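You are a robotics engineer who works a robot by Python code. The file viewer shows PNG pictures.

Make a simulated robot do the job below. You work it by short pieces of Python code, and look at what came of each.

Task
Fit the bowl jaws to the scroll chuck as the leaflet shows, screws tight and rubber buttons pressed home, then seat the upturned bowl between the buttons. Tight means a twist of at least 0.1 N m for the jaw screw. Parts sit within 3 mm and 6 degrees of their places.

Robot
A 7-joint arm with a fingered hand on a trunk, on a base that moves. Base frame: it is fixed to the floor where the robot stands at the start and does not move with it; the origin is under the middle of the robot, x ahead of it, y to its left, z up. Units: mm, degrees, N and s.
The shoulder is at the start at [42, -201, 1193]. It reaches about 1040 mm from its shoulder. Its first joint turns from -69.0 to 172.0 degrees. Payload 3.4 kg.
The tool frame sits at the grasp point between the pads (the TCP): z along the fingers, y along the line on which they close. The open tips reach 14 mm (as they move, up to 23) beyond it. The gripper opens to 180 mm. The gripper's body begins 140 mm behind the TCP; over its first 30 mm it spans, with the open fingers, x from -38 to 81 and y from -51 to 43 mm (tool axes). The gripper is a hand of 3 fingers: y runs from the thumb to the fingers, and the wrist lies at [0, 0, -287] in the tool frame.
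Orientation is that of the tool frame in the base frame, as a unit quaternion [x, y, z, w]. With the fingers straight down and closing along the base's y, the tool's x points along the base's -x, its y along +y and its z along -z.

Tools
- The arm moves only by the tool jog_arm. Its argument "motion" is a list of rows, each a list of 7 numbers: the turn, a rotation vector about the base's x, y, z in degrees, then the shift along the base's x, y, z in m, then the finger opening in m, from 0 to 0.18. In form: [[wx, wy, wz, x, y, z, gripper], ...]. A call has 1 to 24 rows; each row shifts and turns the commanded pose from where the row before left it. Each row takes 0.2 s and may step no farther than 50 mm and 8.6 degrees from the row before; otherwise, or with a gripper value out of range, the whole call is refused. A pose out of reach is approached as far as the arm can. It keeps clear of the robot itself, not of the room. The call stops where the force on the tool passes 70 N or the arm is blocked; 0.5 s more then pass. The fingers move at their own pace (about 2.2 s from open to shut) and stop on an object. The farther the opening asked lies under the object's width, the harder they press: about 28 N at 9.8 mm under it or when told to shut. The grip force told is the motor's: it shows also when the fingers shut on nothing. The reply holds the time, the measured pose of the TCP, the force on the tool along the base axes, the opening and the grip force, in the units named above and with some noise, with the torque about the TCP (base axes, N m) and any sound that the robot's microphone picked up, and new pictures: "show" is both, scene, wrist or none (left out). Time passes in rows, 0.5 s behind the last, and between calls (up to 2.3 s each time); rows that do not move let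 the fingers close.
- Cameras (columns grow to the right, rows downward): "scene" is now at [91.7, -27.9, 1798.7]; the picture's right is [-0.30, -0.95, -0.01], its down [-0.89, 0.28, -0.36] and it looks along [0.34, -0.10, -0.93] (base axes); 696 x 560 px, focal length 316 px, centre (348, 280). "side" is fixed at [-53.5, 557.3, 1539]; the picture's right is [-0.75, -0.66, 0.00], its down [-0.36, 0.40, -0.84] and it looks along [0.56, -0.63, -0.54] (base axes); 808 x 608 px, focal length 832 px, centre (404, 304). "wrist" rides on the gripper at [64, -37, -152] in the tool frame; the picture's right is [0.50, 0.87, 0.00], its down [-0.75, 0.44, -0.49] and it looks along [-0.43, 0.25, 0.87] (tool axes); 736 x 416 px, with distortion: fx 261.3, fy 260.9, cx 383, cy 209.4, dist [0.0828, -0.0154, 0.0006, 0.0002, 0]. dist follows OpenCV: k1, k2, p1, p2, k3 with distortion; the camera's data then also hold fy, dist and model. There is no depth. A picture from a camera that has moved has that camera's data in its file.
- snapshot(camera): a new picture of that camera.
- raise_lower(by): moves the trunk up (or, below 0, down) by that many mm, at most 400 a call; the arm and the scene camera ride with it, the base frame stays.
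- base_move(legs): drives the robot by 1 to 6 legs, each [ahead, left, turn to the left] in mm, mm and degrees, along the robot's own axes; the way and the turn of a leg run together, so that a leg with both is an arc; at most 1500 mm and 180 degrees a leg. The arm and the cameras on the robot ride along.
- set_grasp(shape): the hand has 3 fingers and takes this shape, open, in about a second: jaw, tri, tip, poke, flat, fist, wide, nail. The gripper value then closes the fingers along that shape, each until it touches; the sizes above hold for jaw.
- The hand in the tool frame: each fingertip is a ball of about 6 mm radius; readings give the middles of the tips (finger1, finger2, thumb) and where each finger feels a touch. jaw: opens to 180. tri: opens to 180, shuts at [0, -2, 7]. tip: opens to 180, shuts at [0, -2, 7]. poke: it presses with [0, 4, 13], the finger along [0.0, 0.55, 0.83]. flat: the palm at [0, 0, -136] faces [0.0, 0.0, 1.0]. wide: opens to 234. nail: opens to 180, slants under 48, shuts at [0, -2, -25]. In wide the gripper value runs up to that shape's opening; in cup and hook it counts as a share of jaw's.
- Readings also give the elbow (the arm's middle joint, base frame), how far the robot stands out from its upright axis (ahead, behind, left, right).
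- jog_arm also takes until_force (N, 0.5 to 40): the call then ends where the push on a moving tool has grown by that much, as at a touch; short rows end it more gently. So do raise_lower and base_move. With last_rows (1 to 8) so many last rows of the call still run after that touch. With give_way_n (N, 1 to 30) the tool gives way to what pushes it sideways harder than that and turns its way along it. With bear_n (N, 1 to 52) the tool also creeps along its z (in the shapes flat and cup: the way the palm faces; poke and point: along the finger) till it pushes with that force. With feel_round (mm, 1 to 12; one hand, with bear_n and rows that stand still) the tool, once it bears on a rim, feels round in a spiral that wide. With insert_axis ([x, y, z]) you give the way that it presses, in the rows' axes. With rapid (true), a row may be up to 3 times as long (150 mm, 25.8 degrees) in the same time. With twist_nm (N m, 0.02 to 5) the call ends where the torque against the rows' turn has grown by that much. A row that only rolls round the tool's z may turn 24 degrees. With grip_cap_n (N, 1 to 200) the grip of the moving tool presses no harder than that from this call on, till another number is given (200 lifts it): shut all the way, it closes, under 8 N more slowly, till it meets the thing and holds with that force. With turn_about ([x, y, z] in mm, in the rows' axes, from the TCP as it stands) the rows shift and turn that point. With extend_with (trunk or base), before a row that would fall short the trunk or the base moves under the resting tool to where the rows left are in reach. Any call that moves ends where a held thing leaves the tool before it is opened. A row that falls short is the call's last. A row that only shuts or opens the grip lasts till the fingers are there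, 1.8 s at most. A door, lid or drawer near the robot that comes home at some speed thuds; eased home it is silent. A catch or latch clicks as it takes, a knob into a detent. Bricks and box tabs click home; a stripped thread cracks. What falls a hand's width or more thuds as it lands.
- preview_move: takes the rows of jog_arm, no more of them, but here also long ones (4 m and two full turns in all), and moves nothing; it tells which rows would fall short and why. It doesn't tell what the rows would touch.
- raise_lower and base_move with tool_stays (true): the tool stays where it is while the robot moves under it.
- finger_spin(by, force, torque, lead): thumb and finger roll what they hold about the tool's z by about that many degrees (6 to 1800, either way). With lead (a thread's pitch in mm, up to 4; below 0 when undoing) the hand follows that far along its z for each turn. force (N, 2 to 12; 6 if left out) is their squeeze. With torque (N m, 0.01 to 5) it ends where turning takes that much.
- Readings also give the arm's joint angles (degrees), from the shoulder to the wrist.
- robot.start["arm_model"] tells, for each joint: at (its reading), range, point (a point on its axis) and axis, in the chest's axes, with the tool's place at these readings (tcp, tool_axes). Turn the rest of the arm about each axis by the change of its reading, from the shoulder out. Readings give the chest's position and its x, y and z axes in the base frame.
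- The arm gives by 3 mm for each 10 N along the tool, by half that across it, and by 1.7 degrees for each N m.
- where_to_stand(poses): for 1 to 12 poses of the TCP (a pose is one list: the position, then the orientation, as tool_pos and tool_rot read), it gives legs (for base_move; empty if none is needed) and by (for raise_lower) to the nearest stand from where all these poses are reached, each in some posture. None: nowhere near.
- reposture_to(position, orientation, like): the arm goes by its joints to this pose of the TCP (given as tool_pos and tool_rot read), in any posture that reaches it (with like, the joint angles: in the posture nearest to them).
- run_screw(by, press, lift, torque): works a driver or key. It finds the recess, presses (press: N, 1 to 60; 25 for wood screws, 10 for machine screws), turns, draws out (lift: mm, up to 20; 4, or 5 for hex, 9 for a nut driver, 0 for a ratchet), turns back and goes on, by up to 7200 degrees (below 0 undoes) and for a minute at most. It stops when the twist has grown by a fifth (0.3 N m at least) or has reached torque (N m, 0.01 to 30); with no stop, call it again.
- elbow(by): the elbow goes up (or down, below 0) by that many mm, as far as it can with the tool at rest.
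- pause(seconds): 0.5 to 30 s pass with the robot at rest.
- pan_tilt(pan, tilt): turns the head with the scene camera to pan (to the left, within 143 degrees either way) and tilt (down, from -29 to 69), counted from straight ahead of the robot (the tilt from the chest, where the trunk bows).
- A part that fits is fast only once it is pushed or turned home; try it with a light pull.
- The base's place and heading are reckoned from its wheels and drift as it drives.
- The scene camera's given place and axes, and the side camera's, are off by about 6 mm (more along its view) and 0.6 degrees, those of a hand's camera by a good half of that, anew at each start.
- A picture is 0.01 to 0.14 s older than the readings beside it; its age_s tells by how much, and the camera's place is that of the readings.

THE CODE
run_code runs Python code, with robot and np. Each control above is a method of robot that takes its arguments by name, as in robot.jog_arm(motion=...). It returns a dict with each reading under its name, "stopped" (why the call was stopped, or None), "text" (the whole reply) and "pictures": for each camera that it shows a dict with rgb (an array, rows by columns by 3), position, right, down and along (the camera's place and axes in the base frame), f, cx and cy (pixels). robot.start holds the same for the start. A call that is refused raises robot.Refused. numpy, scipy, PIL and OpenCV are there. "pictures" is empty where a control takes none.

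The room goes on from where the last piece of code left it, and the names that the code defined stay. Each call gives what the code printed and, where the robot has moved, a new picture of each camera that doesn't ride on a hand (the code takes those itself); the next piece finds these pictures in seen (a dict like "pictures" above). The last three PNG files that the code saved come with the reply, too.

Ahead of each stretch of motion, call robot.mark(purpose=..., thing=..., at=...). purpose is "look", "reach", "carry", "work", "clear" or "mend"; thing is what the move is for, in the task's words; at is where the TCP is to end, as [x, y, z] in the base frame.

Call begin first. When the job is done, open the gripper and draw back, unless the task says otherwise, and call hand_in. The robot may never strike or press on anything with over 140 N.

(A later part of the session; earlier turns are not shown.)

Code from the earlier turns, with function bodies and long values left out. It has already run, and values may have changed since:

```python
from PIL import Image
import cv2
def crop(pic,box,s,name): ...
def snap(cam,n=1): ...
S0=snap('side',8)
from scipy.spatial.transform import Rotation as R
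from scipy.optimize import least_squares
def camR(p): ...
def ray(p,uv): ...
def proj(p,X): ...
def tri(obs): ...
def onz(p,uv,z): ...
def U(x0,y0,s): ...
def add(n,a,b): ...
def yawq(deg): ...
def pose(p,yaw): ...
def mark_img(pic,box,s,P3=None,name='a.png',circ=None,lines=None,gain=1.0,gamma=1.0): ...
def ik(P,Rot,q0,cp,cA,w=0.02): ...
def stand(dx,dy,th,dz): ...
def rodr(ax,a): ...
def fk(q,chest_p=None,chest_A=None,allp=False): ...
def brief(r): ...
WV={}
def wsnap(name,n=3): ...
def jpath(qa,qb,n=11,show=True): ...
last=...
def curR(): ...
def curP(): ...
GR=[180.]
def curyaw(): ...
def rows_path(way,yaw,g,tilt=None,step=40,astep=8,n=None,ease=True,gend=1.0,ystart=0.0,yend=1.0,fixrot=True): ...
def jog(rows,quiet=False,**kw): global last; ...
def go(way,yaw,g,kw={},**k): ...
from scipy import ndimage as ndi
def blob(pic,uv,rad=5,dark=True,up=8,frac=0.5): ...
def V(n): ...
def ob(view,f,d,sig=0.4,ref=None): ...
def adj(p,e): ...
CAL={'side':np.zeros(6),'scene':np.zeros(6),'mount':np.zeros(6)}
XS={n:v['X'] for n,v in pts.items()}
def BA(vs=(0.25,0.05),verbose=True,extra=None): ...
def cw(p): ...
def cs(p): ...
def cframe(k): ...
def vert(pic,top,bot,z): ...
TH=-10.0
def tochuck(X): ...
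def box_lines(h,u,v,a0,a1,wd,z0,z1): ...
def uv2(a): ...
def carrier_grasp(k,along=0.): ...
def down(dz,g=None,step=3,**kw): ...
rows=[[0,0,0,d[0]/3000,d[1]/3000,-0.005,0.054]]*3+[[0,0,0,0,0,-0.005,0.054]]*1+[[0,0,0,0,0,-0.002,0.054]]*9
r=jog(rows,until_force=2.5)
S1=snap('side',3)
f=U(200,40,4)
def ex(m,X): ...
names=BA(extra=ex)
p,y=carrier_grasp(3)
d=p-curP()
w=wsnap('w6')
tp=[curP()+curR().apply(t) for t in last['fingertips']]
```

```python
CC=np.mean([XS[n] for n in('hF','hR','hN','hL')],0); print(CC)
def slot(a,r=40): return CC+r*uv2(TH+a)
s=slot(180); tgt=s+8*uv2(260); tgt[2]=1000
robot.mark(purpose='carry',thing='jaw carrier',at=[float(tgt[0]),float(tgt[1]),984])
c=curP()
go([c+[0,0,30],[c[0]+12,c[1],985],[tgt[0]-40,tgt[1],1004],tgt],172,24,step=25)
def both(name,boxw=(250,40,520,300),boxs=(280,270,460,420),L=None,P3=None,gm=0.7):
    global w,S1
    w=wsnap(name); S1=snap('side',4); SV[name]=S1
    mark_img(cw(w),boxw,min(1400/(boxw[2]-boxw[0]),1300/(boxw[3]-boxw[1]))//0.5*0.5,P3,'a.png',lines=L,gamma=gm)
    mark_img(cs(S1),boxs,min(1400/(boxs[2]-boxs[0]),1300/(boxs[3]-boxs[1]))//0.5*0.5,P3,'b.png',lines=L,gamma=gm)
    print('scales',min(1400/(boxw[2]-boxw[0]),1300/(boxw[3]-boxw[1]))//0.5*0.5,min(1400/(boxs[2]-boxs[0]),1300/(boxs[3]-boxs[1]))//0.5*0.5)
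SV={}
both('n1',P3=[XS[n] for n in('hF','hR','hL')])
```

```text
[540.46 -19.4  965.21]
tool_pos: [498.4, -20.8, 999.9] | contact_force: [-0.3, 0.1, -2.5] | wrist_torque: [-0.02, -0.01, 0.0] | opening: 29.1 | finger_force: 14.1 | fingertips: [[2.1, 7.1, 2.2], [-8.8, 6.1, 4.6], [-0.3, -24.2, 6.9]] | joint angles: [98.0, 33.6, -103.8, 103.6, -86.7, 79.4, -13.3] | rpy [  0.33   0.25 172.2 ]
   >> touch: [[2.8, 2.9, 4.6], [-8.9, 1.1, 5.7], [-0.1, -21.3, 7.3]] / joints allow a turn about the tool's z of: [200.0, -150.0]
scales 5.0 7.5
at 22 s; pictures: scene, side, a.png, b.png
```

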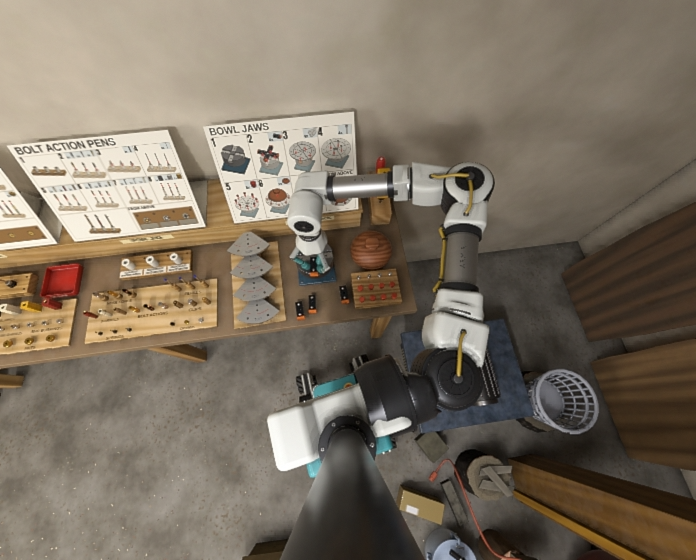

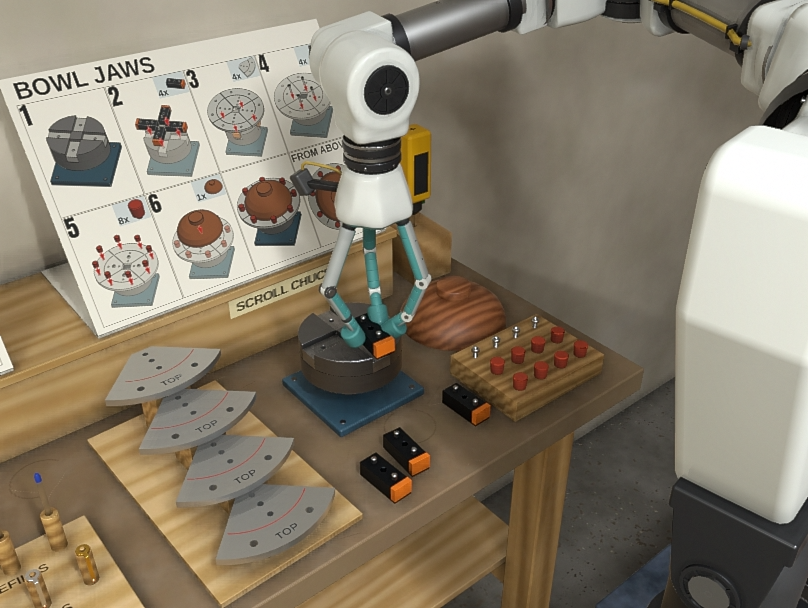

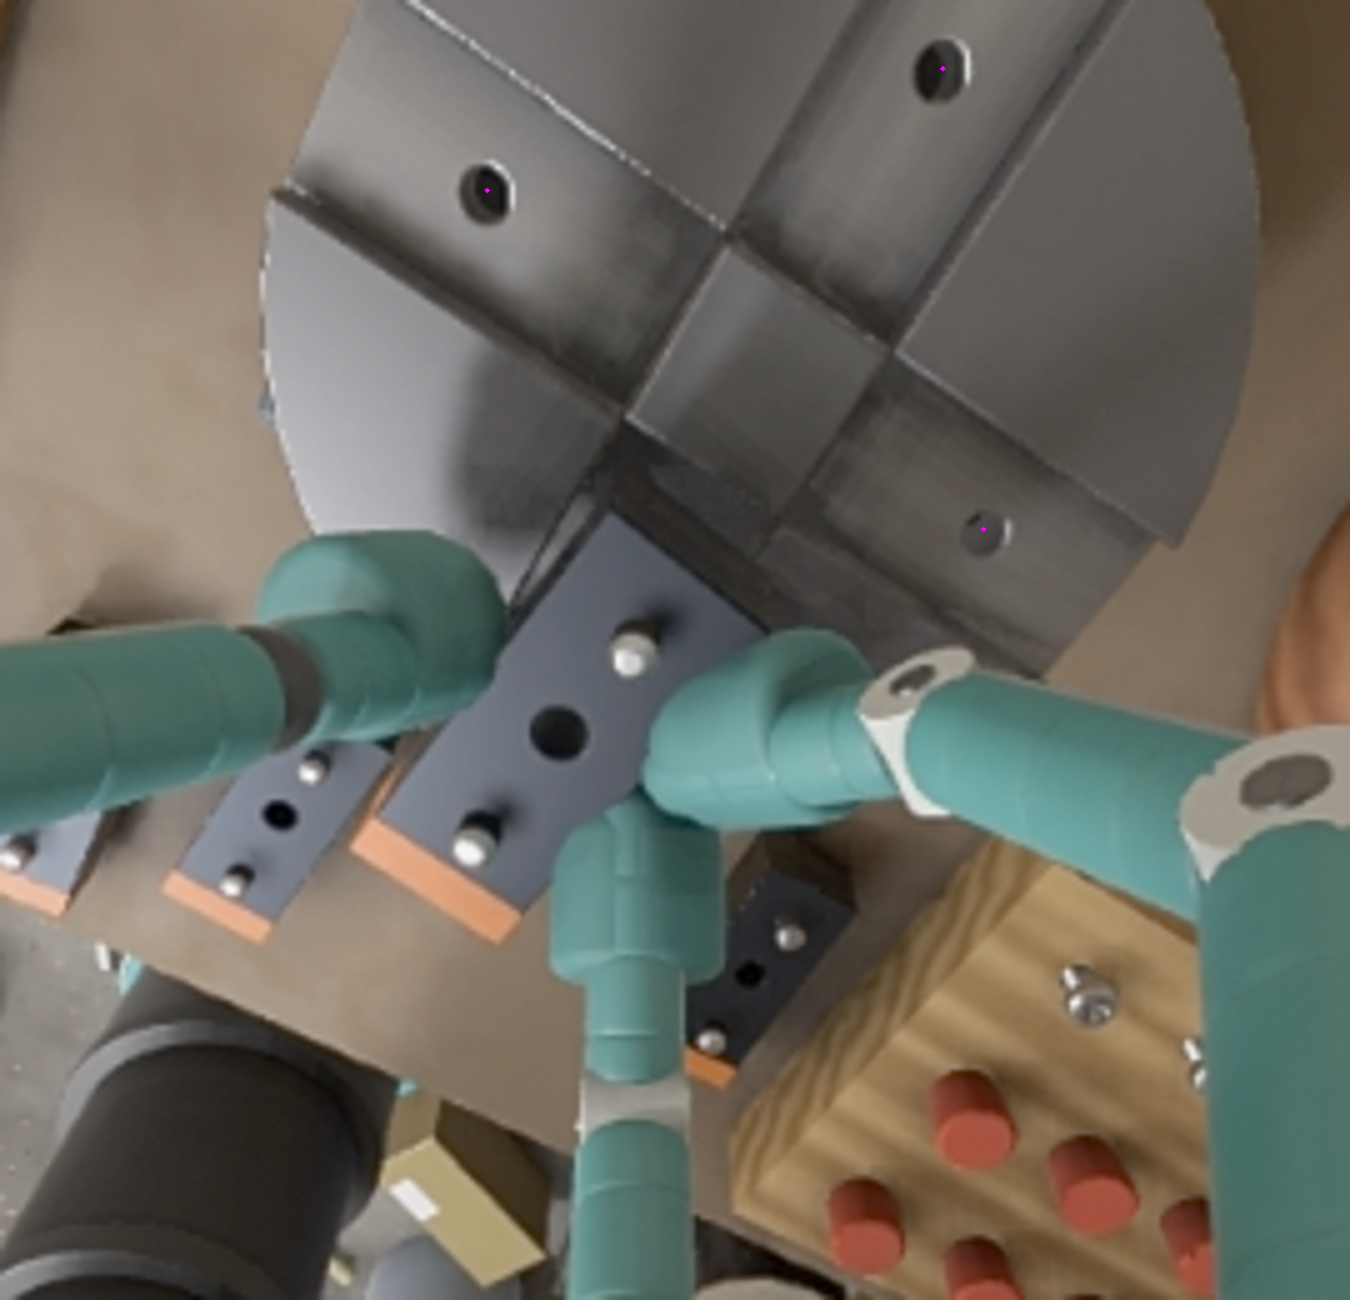

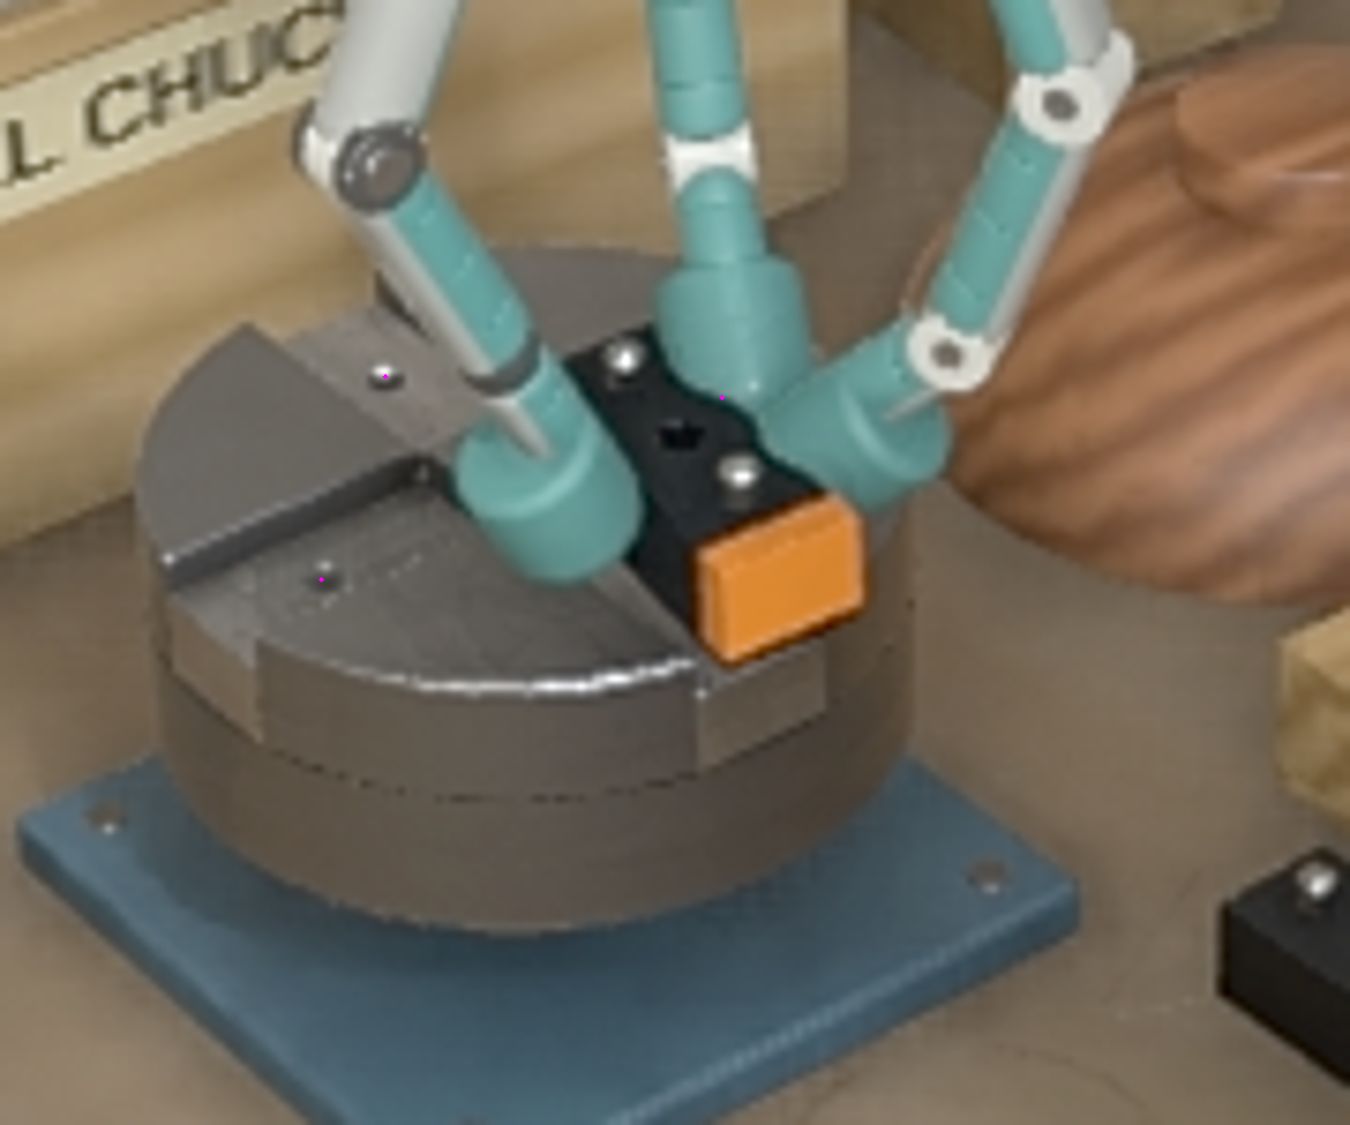

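```python
def prep(pic):
    if 'G' not in pic:
        a=(pic['rgb'].astype(np.float32)/255)**0.7*255
        pic['G']=cv2.GaussianBlur(a,(0,0),0.5)
        r_,g_,b_=[pic['rgb'][...,i].astype(int) for i in range(3)]
        teal=(g_>r_*1.25+4)&(g_>b_*0.93)
        pic['teal']=ndi.binary_dilation(ndi.binary_opening(teal,iterations=1),iterations=2)
    return pic
def seg(a,b,n=None,m=0.08):
    a,b=np.array(a,float),np.array(b,float);L=np.linalg.norm(b-a);n=n or max(3,int(L/1.5));t=np.linspace(m,1-m,n)[:,None]
    return a+(b-a)*t,np.tile((b-a)/L,(n,1))
def arc(c,r,a0=0,a1=360,n=16):
    t=np.radians(np.linspace(a0,a1,n,endpoint=(a1-a0)<360));return np.array(c,float)+r*np.c_[np.cos(t),np.sin(t),0*t],np.c_[-np.sin(t),np.cos(t),0*t]
def find_edges(pic,Pw,Tw,rad,minc=6):
    prep(pic);uv=proj(pic,Pw);t=proj(pic,Pw+0.2*Tw)-uv;t/=np.linalg.norm(t,axis=1)[:,None]+1e-9;nn=np.c_[-t[:,1],t[:,0]]
    s=np.arange(-rad-1,rad+1.01,0.25);Q=uv[:,None,:]+nn[:,None,:]*s[None,:,None]-0.5
    pr=np.stack([ndi.map_coordinates(pic['G'][...,c],[Q[...,1],Q[...,0]],order=1,mode='nearest') for c in range(3)],-1)
    g=np.linalg.norm(pr[:,4:]-pr[:,:-4],axis=2);ss=s[2:-2]
    k=np.argmax(g*np.exp(-0.5*(ss/rad/0.9)**2),1);off=np.zeros(len(k));ok=np.zeros(len(k),bool)
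    for i,kk in enumerate(k):
        while 0<kk<len(ss)-1 and max(g[i,kk-1],g[i,kk+1])>g[i,kk]: kk+=1 if g[i,kk+1]>g[i,kk-1] else -1
        a,b=max(0,kk-3),min(len(ss),kk+4);ww=np.clip(g[i,a:b]-0.6*g[i,kk],0,None)
        if ww.sum()>0: off[i]=(ww@ss[a:b])/ww.sum()
        ok[i]=g[i,kk]>minc and 0<kk<len(ss)-1
    q=uv+nn*off[:,None];H,Wd=pic['teal'].shape
    ins=(q[:,0]>2)&(q[:,0]<Wd-2)&(q[:,1]>2)&(q[:,1]<H-2);qi=np.clip(q.astype(int),0,[Wd-1,H-1]);ui=np.clip(uv.astype(int),0,[Wd-1,H-1])
    return q,nn,ok&ins&~pic['teal'][qi[:,1],qi[:,0]]&~pic['teal'][ui[:,1],ui[:,0]]
def TR(x): return R.from_euler('z',x[5],degrees=True)*R.from_euler('yx',[x[4],x[3]],degrees=True)
def xf(x,P): return TR(x).apply(P)+x[:3]
def efit(model,pics,x0,sig,rads=(4,3,2,1.5,1.2),verbose=True):
    """model(x,pic)->(P,T) in world; x0 start, sig prior"""
    x=np.array(x0,float);x0=x.copy();sig=np.array(sig,float)
    for rad in rads:
        E=[]
        for p in pics:
            Pw,Tw,vis=model(x,p);q,nn,ok=find_edges(p,Pw,Tw,rad);E.append((q,nn,ok&vis))
        def res(x):
            o=[((proj(p,model(x,p)[0])-q)*nn).sum(1)[ok]/0.4 for p,(q,nn,ok) in zip(pics,E)]
            return np.concatenate(o+[(x-x0)/sig])
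        s=least_squares(res,x,loss='cauchy',f_scale=1.5,diff_step=None);x=s.x
    sd=np.sqrt(np.diag(np.linalg.inv(s.jac.T@s.jac)))
    if verbose: print('fit',x,'sd',sd,'n',[int(e[2].sum()) for e in E],'med',np.median(np.abs(s.fun)).round(2)*0.4)
    return x
def box_edges(a0,a1,w,z0,z1,camo,skip=()):
    """edges of a box with visibility from camo (object frame)"""
    out=[];vis={'a0':camo[0]<a0,'a1':camo[0]>a1,'w0':camo[1]<-w,'w1':camo[1]>w,'z1':camo[2]>z1,'z0':False}
    val={'a0':a0,'a1':a1,'w0':-w,'w1':w,'z0':z0,'z1':z1}
    for A in('a0','a1'):
        for Z in('z0','z1'): out.append((A,Z,seg([val[A],-w,val[Z]],[val[A],w,val[Z]],12)))
        for Wd in('w0','w1'): out.append((A,Wd,seg([val[A],val[Wd],z0],[val[A],val[Wd],z1],7,0.15)))
    for Wd in('w0','w1'):
        for Z in('z0','z1'): out.append((Wd,Z,seg([a0,val[Wd],val[Z]],[a1,val[Wd],val[Z]],24 if a1-a0>20 else 3)))
    return [(e[2][0],e[2][1],(vis[e[0]] or vis[e[1]]) and not(e[0] in skip or e[1] in skip or (e[0],e[1]) in skip)) for e in out]
CD=np.array([-27,26,32,12,12.5,0.,-18,2.75])
def carrier_model(x,p,D=None,skip=()):
    D=CD if D is None else D;camo=TR(x).inv().apply(p['position']-x[:3])
    E=box_edges(D[0],D[1],D[3],-18,0,camo,('a1',)+tuple(skip))+box_edges(D[1],D[2],D[4],D[6],D[5],camo,skip)+[(*arc([0,0,0],D[7],n=20),True)]
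    # the cap's inner face is hidden by the body except its top edge
    for i in (12,14,15):
        if camo[0]<D[1]: E[i]=(E[i][0],E[i][1],False)
    P_=np.vstack([e[0] for e in E]);T_=np.vstack([e[1] for e in E]);v=np.concatenate([np.full(len(e[0]),bool(e[2])) for e in E])
    return xf(x[:6],P_),TR(x).apply(T_),v
def show(model,x,pics,boxes,name='a.png',H=900,gm=0.7):
    ims=[]
    for p,b in zip(pics,boxes):
        Pw,_,v=model(x,p)
        if np.isscalar(b):
            uv=proj(p,Pw[v]);b=tuple(int(t) for t in(max(0,uv[:,0].min()-b),max(0,uv[:,1].min()-b),min(p['rgb'].shape[1],uv[:,0].max()+b),min(p['rgb'].shape[0],uv[:,1].max()+b)))
        ims.append(mark_img(p,b,H/(b[3]-b[1]),Pw[v],None,gamma=gm))
    im=Image.new('RGB',(sum(i.width for i in ims),H));x_=0
    for i in ims: im.paste(i,(x_,0));x_+=i.width
    im.save(name)
def cx0(k):
    h,u,v=cframe(k);return np.r_[h,0,0,np.degrees(np.arctan2(u[1],u[0]))%360]
def cwv(n):
    return adj(WV[n],CAL['mount']+WV[n].get('dv',0))
pics=[cwv('w3'),cwv('w4'),cwv('w5'),cs(S0)]
x=efit(lambda x,p:carrier_model(x[:6],p,x[6:]),pics,np.r_[cx0(3),CD],[1,1,1,.01,.01,1]+[1]*8,rads=(2,1.5,1.2,1.2))
show(lambda x,p:carrier_model(x[:6],p,x[6:]),x,pics[2:],[12,12])
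x2=efit(lambda x,p:carrier_model(x[:6],p,x[6:]),pics,np.r_[cx0(2),CD],[1,1,1,.01,.01,1]+[1]*8,rads=(2,1.5,1.2,1.2))
```

```text
fit [402.8  -25.24 899.87   0.     0.   174.6  -26.87  25.09  31.77  12.01  11.86   0.69 -18.95   3.51] sd [0.07 0.03 0.09 0.01 0.01 0.08 0.09 0.1  0.1  0.03 0.07 0.14 0.24 0.05] n [165, 146, 164, 175] med 0.192
fit [410.52  28.69 899.76   0.     0.   166.03 -26.71  25.12  31.66  11.95  12.07   0.87 -15.98   3.62] sd [0.06 0.03 0.09 0.01 0.01 0.1  0.07 0.12 0.13 0.03 0.09 0.15 0.26 0.04] n [112, 118, 95, 167] med 0.21600000000000003
at 22 s; pictures: a.png
```

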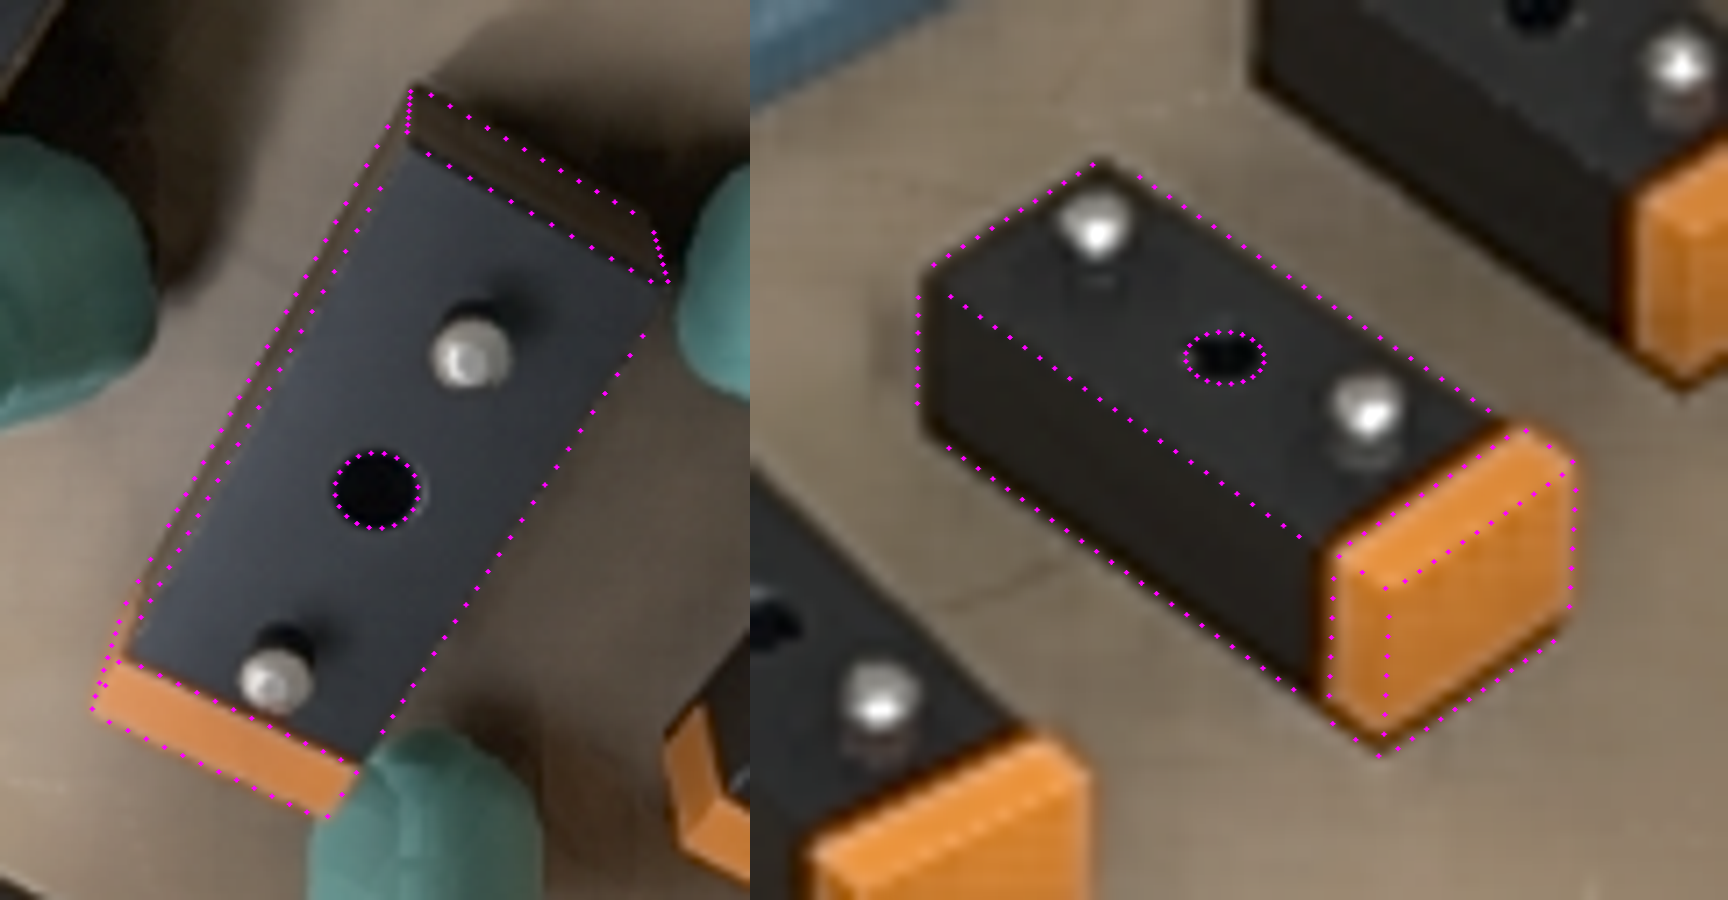

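```python
CD=np.array([-26.9,25.2,31.7,12,12,0.4,-17.6,3.5])
KD=np.array([12.5,62.,6.,3.0,12.5])
OCC=[]  # occluding boxes (pose, lo, hi)
def hidden(Pw,p,occ):
    h=np.zeros(len(Pw),bool)
    for x,lo_,hi_ in occ:
        Ri=TR(x).inv();o=Ri.apply(p['position']-x[:3]);d=Ri.apply(Pw-x[:3])-o
        t0=(np.array(lo_)-o)/d;t1=(np.array(hi_)-o)/d;tn=np.minimum(t0,t1).max(1);tf=np.maximum(t0,t1).min(1);h|=(tn<tf)&(tn<1)
    return h
def chuck_model(x,p,D=None):
    D=KD if D is None else D;g,Rr,dz,hr,cq=D;E=[];e=np.sqrt(Rr**2-g**2);a=np.degrees(np.arcsin(g/Rr))
    for k in range(4):
        Rk=R.from_euler('z',90*k,degrees=True)
        for P_,T_ in [seg([g,g,dz],[e,g,dz],16),seg([g,-g,dz],[e,-g,dz],16),seg([cq,-g,dz],[cq,g,dz],8),arc([0,0,dz],Rr,a+3,87-a,16),arc([40,0,0],hr,n=16)]:
            E.append((Rk.apply(P_),Rk.apply(T_)))
    P_=xf(x[:6],np.vstack([e[0] for e in E]));return P_,TR(x).apply(np.vstack([e[1] for e in E])),~hidden(P_,p,OCC)
fa=U(250,40,5);fb=U(280,270,7.5)
hp=[tri([(cw(w),fa(*a)),(cs(S1),fb(*b))]) for a,b in[((559,733),(681,436)),((634,655),(625,359)),((474,847),(738,472))]];print(hp)
u=hp[2][0]-hp[1][0]
xc=efit(carrier_model,[cw(w),cs(S1)],np.r_[hp[0][0],0,0,np.degrees(np.arctan2(u[1],u[0]))%360],[2,2,2,5,5,3],rads=(2.5,2,1.5,1.2))
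show(carrier_model,xc,[cw(w),cs(S1)],[12,12])
pics=[cwv('w2'),cwv('w3'),cs(S0)]
xk=efit(lambda x,p:chuck_model(x[:6],p,x[6:]),pics,np.r_[CC,0,0,TH,KD],[1,1,1,.01,.01,1]+[1]*5,rads=(2,1.5,1.2,1.2))
OCC=[(xc,[-29,-14,-20],[34,14,6])]
xk2=efit(lambda x,p:chuck_model(x[:6],p,x[6:]),[cw(w),cs(S0)],xk,[1,1,1,.01,.01,1]+[1]*5,rads=(2,1.5,1.2,1.2))
show(lambda x,p:chuck_model(x[:6],p,x[6:]),xk2,[cw(w),cs(S0)],[8,8],'b.png',H=800)
```

```text
[(array([496.78, -10.27, 999.56]), [0.1, 0.1]), (array([ 512.12,  -14.31, 1004.99]), [0.0, 0.0]), (array([ 479.61,   -5.08, 1003.64]), [0.2, 0.2])]
fit [496.7  -10.29 999.79   2.57   3.47 164.47] sd [0.05 0.06 0.1  0.3  0.22 0.12] n [110, 99] med 0.22799999999999998
fit [539.98 -19.03 964.63  -0.     0.    -9.62  12.65  62.58   6.72   2.96  12.08] sd [0.03 0.03 0.11 0.01 0.01 0.05 0.03 0.05 0.13 0.04 0.06] n [271, 156, 264] med 0.21600000000000003
fit [539.8  -19.55 964.62  -0.     0.01  -9.55  12.79  62.89   6.4    3.11  12.32] sd [0.04 0.04 0.14 0.01 0.01 0.05 0.03 0.06 0.15 0.04 0.06] n [202, 188] med 0.21600000000000003
at 22 s; pictures: a.png
```

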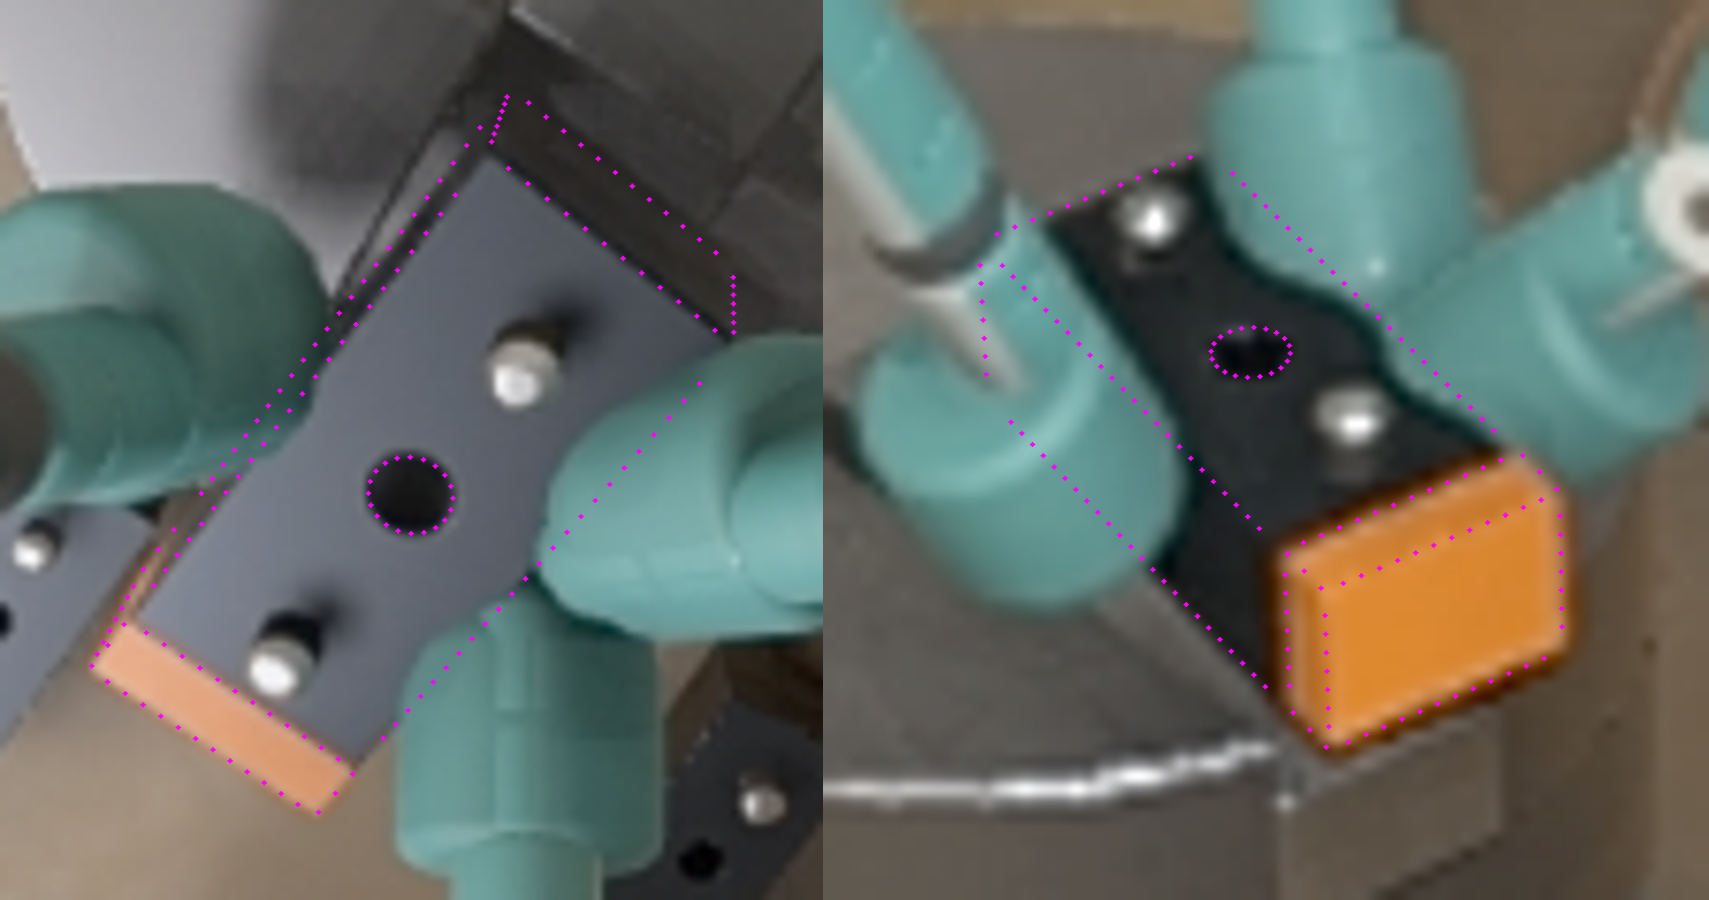

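```python
KD=np.array([12.7,62.7,6.5,3.05,12.25]); XK=np.array([540.0,-19.3,964.7,0,0,-9.65]); CC=XK[:3].copy(); TH=XK[5]
def delta_rows(dR,dP,g=None,step=5,astep=2.5,n=None):
    g=GR[0] if g is None else g; w_=dR.as_rotvec(degrees=True)
    n=n or max(1,int(np.ceil(max(np.linalg.norm(dP)/step,np.linalg.norm(w_)/astep))))
    return [[*map(float,w_/n),*map(float,np.array(dP)/n/1000),g/1000]]*n
def obj_delta(xn,xt,lev=1.0):
    dR=TR(xt)*TR(xn).inv(); return dR,xt[:3]+dR.apply(curP()-xn[:3])-curP()
def moved(x,dR,dP,P0):
    Rn=dR*TR(x); e=Rn.as_euler('yxz',degrees=True); return np.r_[P0+dP+dR.apply(x[:3]-P0),e[1],e[0],x[5]+((e[2]-x[5]+180)%360-180)]
def ctarget(a,dz=0,dr=0): return np.r_[(CC+(40+dr)*uv2(TH+a))[:2],CC[2]+18+dz,0,0,TH+a]
def inchuck(x,k=None):
    k=XK if k is None else k; a=90*round((x[5]-k[5])/90); d=R.from_euler('z',-(k[5]+a),degrees=True).apply(x[:3]-k[:3]); return np.r_[d,x[3],x[4],x[5]-k[5]-a]
def meas_carrier(name,xp,others=(),sig=(2,2,2,3,3,3),rads=(3,2,1.5,1.2),skip=()):
    global OCC,w,S1
    w=wsnap(name); S1=snap('side',4); SV[name]=S1; pw=cw(w); ps=cs(S1)
    oc=[(o,[-27,-12.5,-18],[32,12.5,1]) for o in others]
    OCC=[(xp,[-30,-15,-21],[35,15,7])]+[(o,[-29,-14,-20],[34,14,6]) for o in others]
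    # register this wrist picture on the chuck
    k=efit(chuck_model,[pw],XK,[.7,.7,.3,.03,.03,.1],rads=(2,1.5,1.2),verbose=False); pw=dict(pw); pw['position']=pw['position']+XK[:3]-k[:3]
    def m(x,p):
        P_,T_,v=carrier_model(x,p,skip=skip); return P_,T_,v&~hidden(P_,p,oc)
    x=efit(m,[pw,ps],xp,sig,rads=rads,verbose=False); show(m,x,[pw,ps],[22,16])
    print('view shift',XK[:3]-k[:3],'carrier (r,t,z,roll,pitch,yaw)',inchuck(x)); return x
xt=ctarget(180,9.5,0.5); dR,dP=obj_delta(xc,xt); print(dR.as_rotvec(degrees=True),dP)
jog(delta_rows(dR,dP)+[[0,0,0,0,0,0,GR[0]/1000]])
xc=meas_carrier('n2',xt)
```

```text
[3.26 2.82 5.8 ] [ 4.41 -1.98 -8.3 ]
tool_pos: [502.6, -23.1, 992.6] | contact_force: [0.0, -1.0, -1.1] | wrist_torque: [-0.02, 0.0, -0.03] | opening: 29.1 | finger_force: 14.5 | fingertips: [[2.1, 7.1, 2.2], [-8.8, 6.1, 4.6], [-0.3, -24.2, 6.9]] | joint angles: [95.4, 35.6, -102.8, 100.8, -84.1, 78.0, -23.9] | rpy [ -3.04  -3.04 177.9 ]
   >> touch: [[2.3, 3.7, 4.5], [-8.8, 2.4, 5.8], [0.2, -20.0, 6.6]] / joints allow a turn about the tool's z of: [200.0, -140.0]
view shift [-0.21 -0.13 -1.17] carrier (r,t,z,roll,pitch,yaw) [39.35 -0.56 27.22 -1.72  0.42  0.13]
at 23 s; pictures: scene, side, a.png
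```

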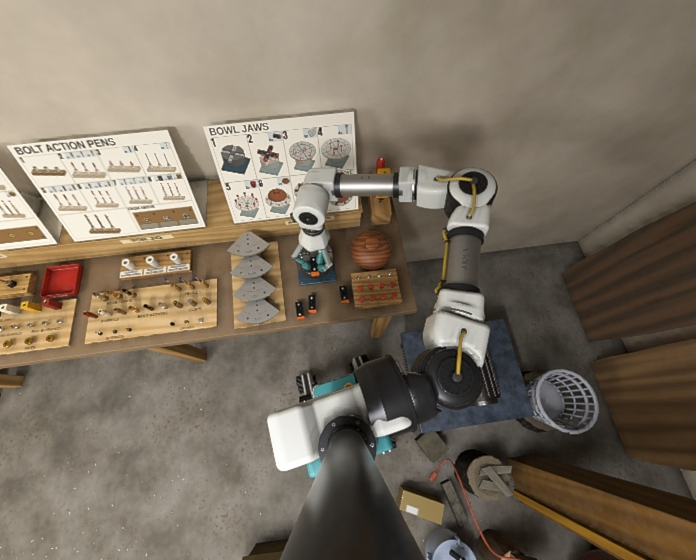

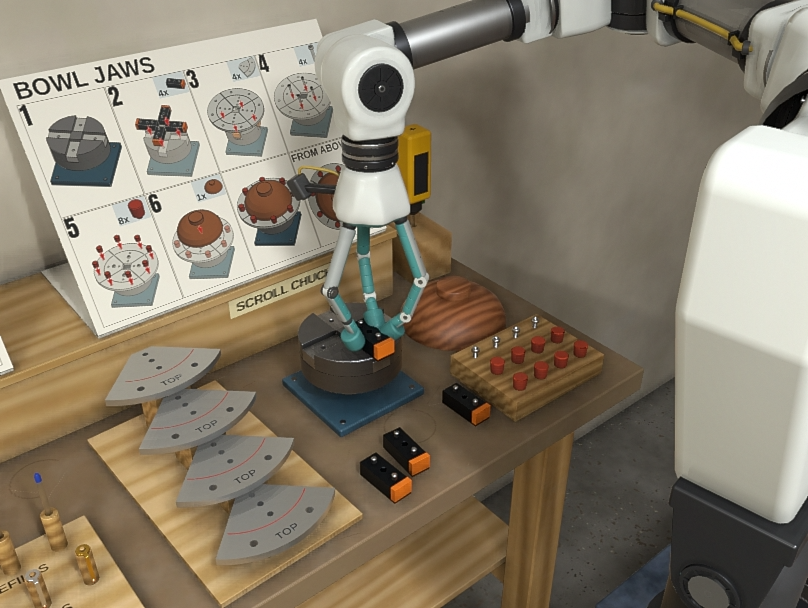

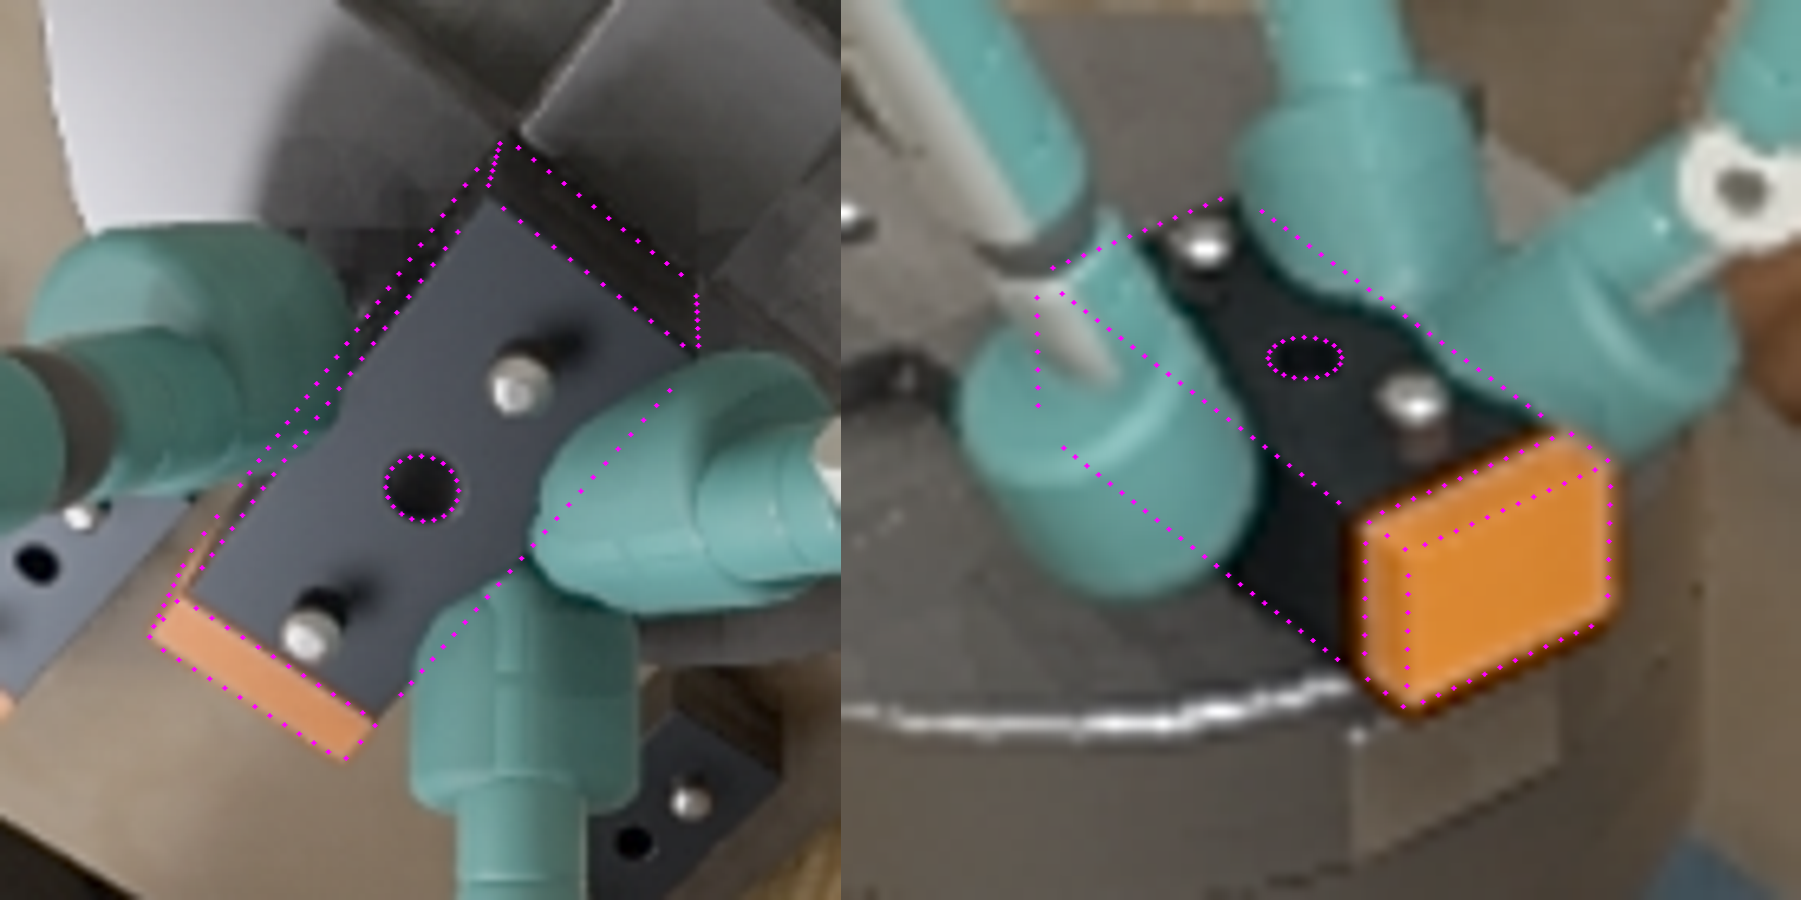

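```python
xn=xc.copy(); xn[3]*=0.5
dR,dP=obj_delta(xn,ctarget(180,8.0,0.4)); print(dR.as_rotvec(degrees=True),dP)
g=GR[0]/1000
jog(delta_rows(dR,dP,n=2)+[[0,0,0,0,0,0,g]]+[[0,0,0,0,0,-0.0015,g]]*7,until_force=4)
xc=meas_carrier('n3',ctarget(180,0))
```

```text
[-0.78  0.56 -0.13] [-1.15 -0.37 -1.08]
stopped: stopped in row 10: the force on the tool changed by as much as was asked; the commanded pose now lies on the row's line, as far along as the tool got | tool_pos: [502.4, -21.6, 986.3] | contact_force: [0.0, -0.1, -1.6] | wrist_torque: [-0.05, -0.03, 0.02] | opening: 28.9 | finger_force: 14.2 | fingertips: [[2.1, 7.1, 2.2], [-8.8, 6.1, 4.6], [-0.3, -24.2, 6.9]] | joint angles: [94.9, 35.0, -103.2, 100.3, -84.5, 78.2, -23.8] | rpy [ -2.23  -3.37 177.89]
   >> touch: [[3.0, 4.3, 4.9], [-9.1, 1.9, 5.1], [0.9, -20.5, 6.6]] / joints allow a turn about the tool's z of: [210.0, -140.0] / stopped in row 10: the force on the tool changed by as much as was asked; the commanded pose now lies on the row's line, as far along as the tool got
view shift [-0.49 -0.01  0.12] carrier (r,t,z,roll,pitch,yaw) [40.58  0.   20.36 -0.63  0.21  0.76]
at 26 s; pictures: scene, side, a.png
```

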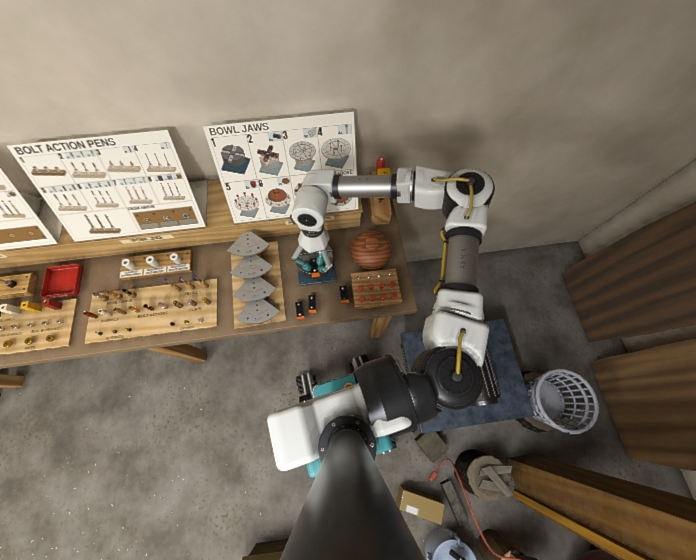

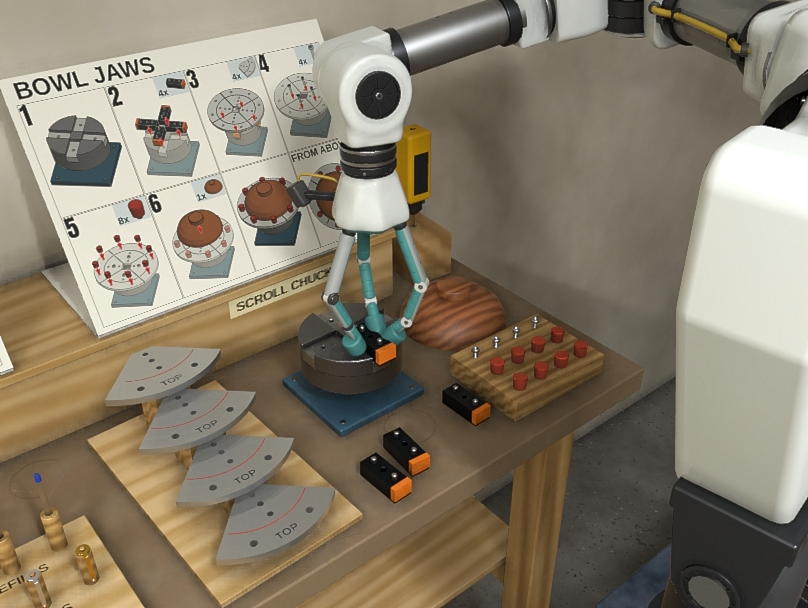

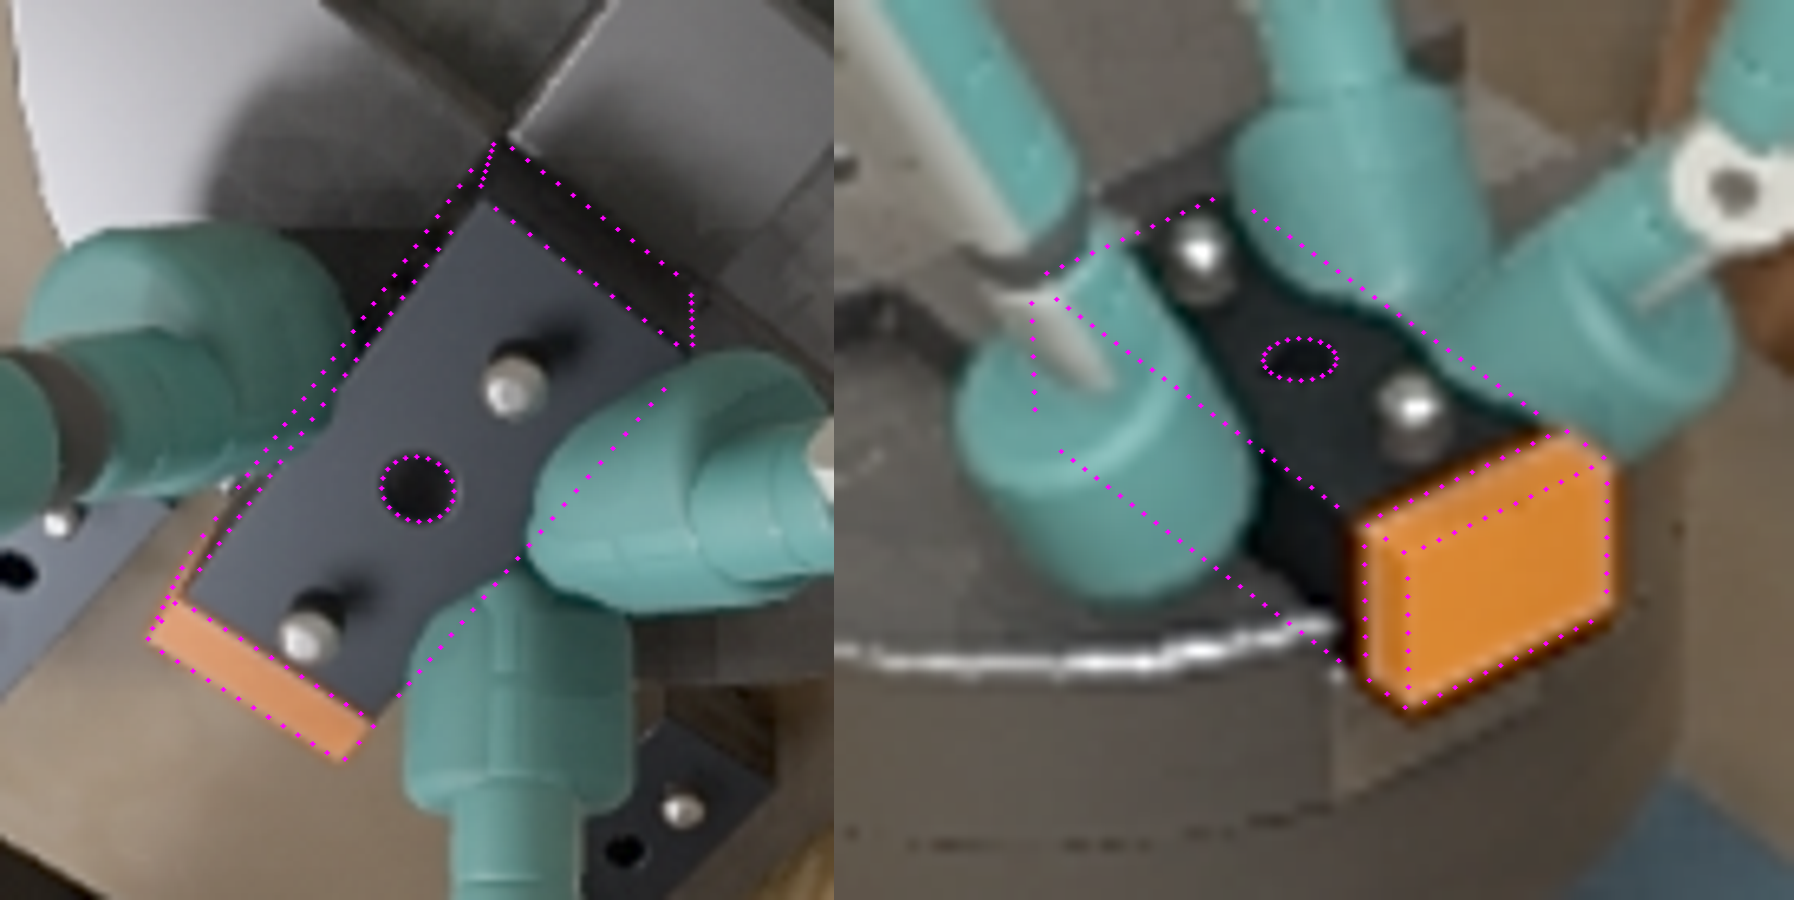

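```python
d=-0.5*uv2(TH+180)
jog([[0,0,-0.4,d[0]/1000,d[1]/1000,-0.0008,g],[0,0,0,0,0,0,g],[0,0,0,0,0,0,g]])
xc=meas_carrier('n4',ctarget(180,0),skip=(('w0','z0'),('w1','z0'),('a0','z0')))
```

```text
tool_pos: [502.7, -21.9, 986.1] | contact_force: [-0.3, 0.4, 0.8] | wrist_torque: [-0.02, 0.02, -0.01] | opening: 28.9 | finger_force: 13.1 | fingertips: [[2.1, 7.1, 2.2], [-8.8, 6.1, 4.6], [-0.3, -24.2, 6.9]] | joint angles: [94.8, 35.0, -103.1, 100.2, -84.4, 78.2, -23.5] | rpy [ -2.44  -3.38 177.32]
   >> mean force: [0.08, 0.54, 0.47] / touch: [[3.6, 3.3, 4.3], [-9.0, 1.7, 5.0], [0.1, -21.0, 7.2]] / joints allow a turn about the tool's z of: [210.0, -140.0]
view shift [-0.26 -1.07 -1.11] carrier (r,t,z,roll,pitch,yaw) [40.14 -0.17 20.17  0.86  0.35  0.02]
at 27 s; pictures: scene, side, a.png
```

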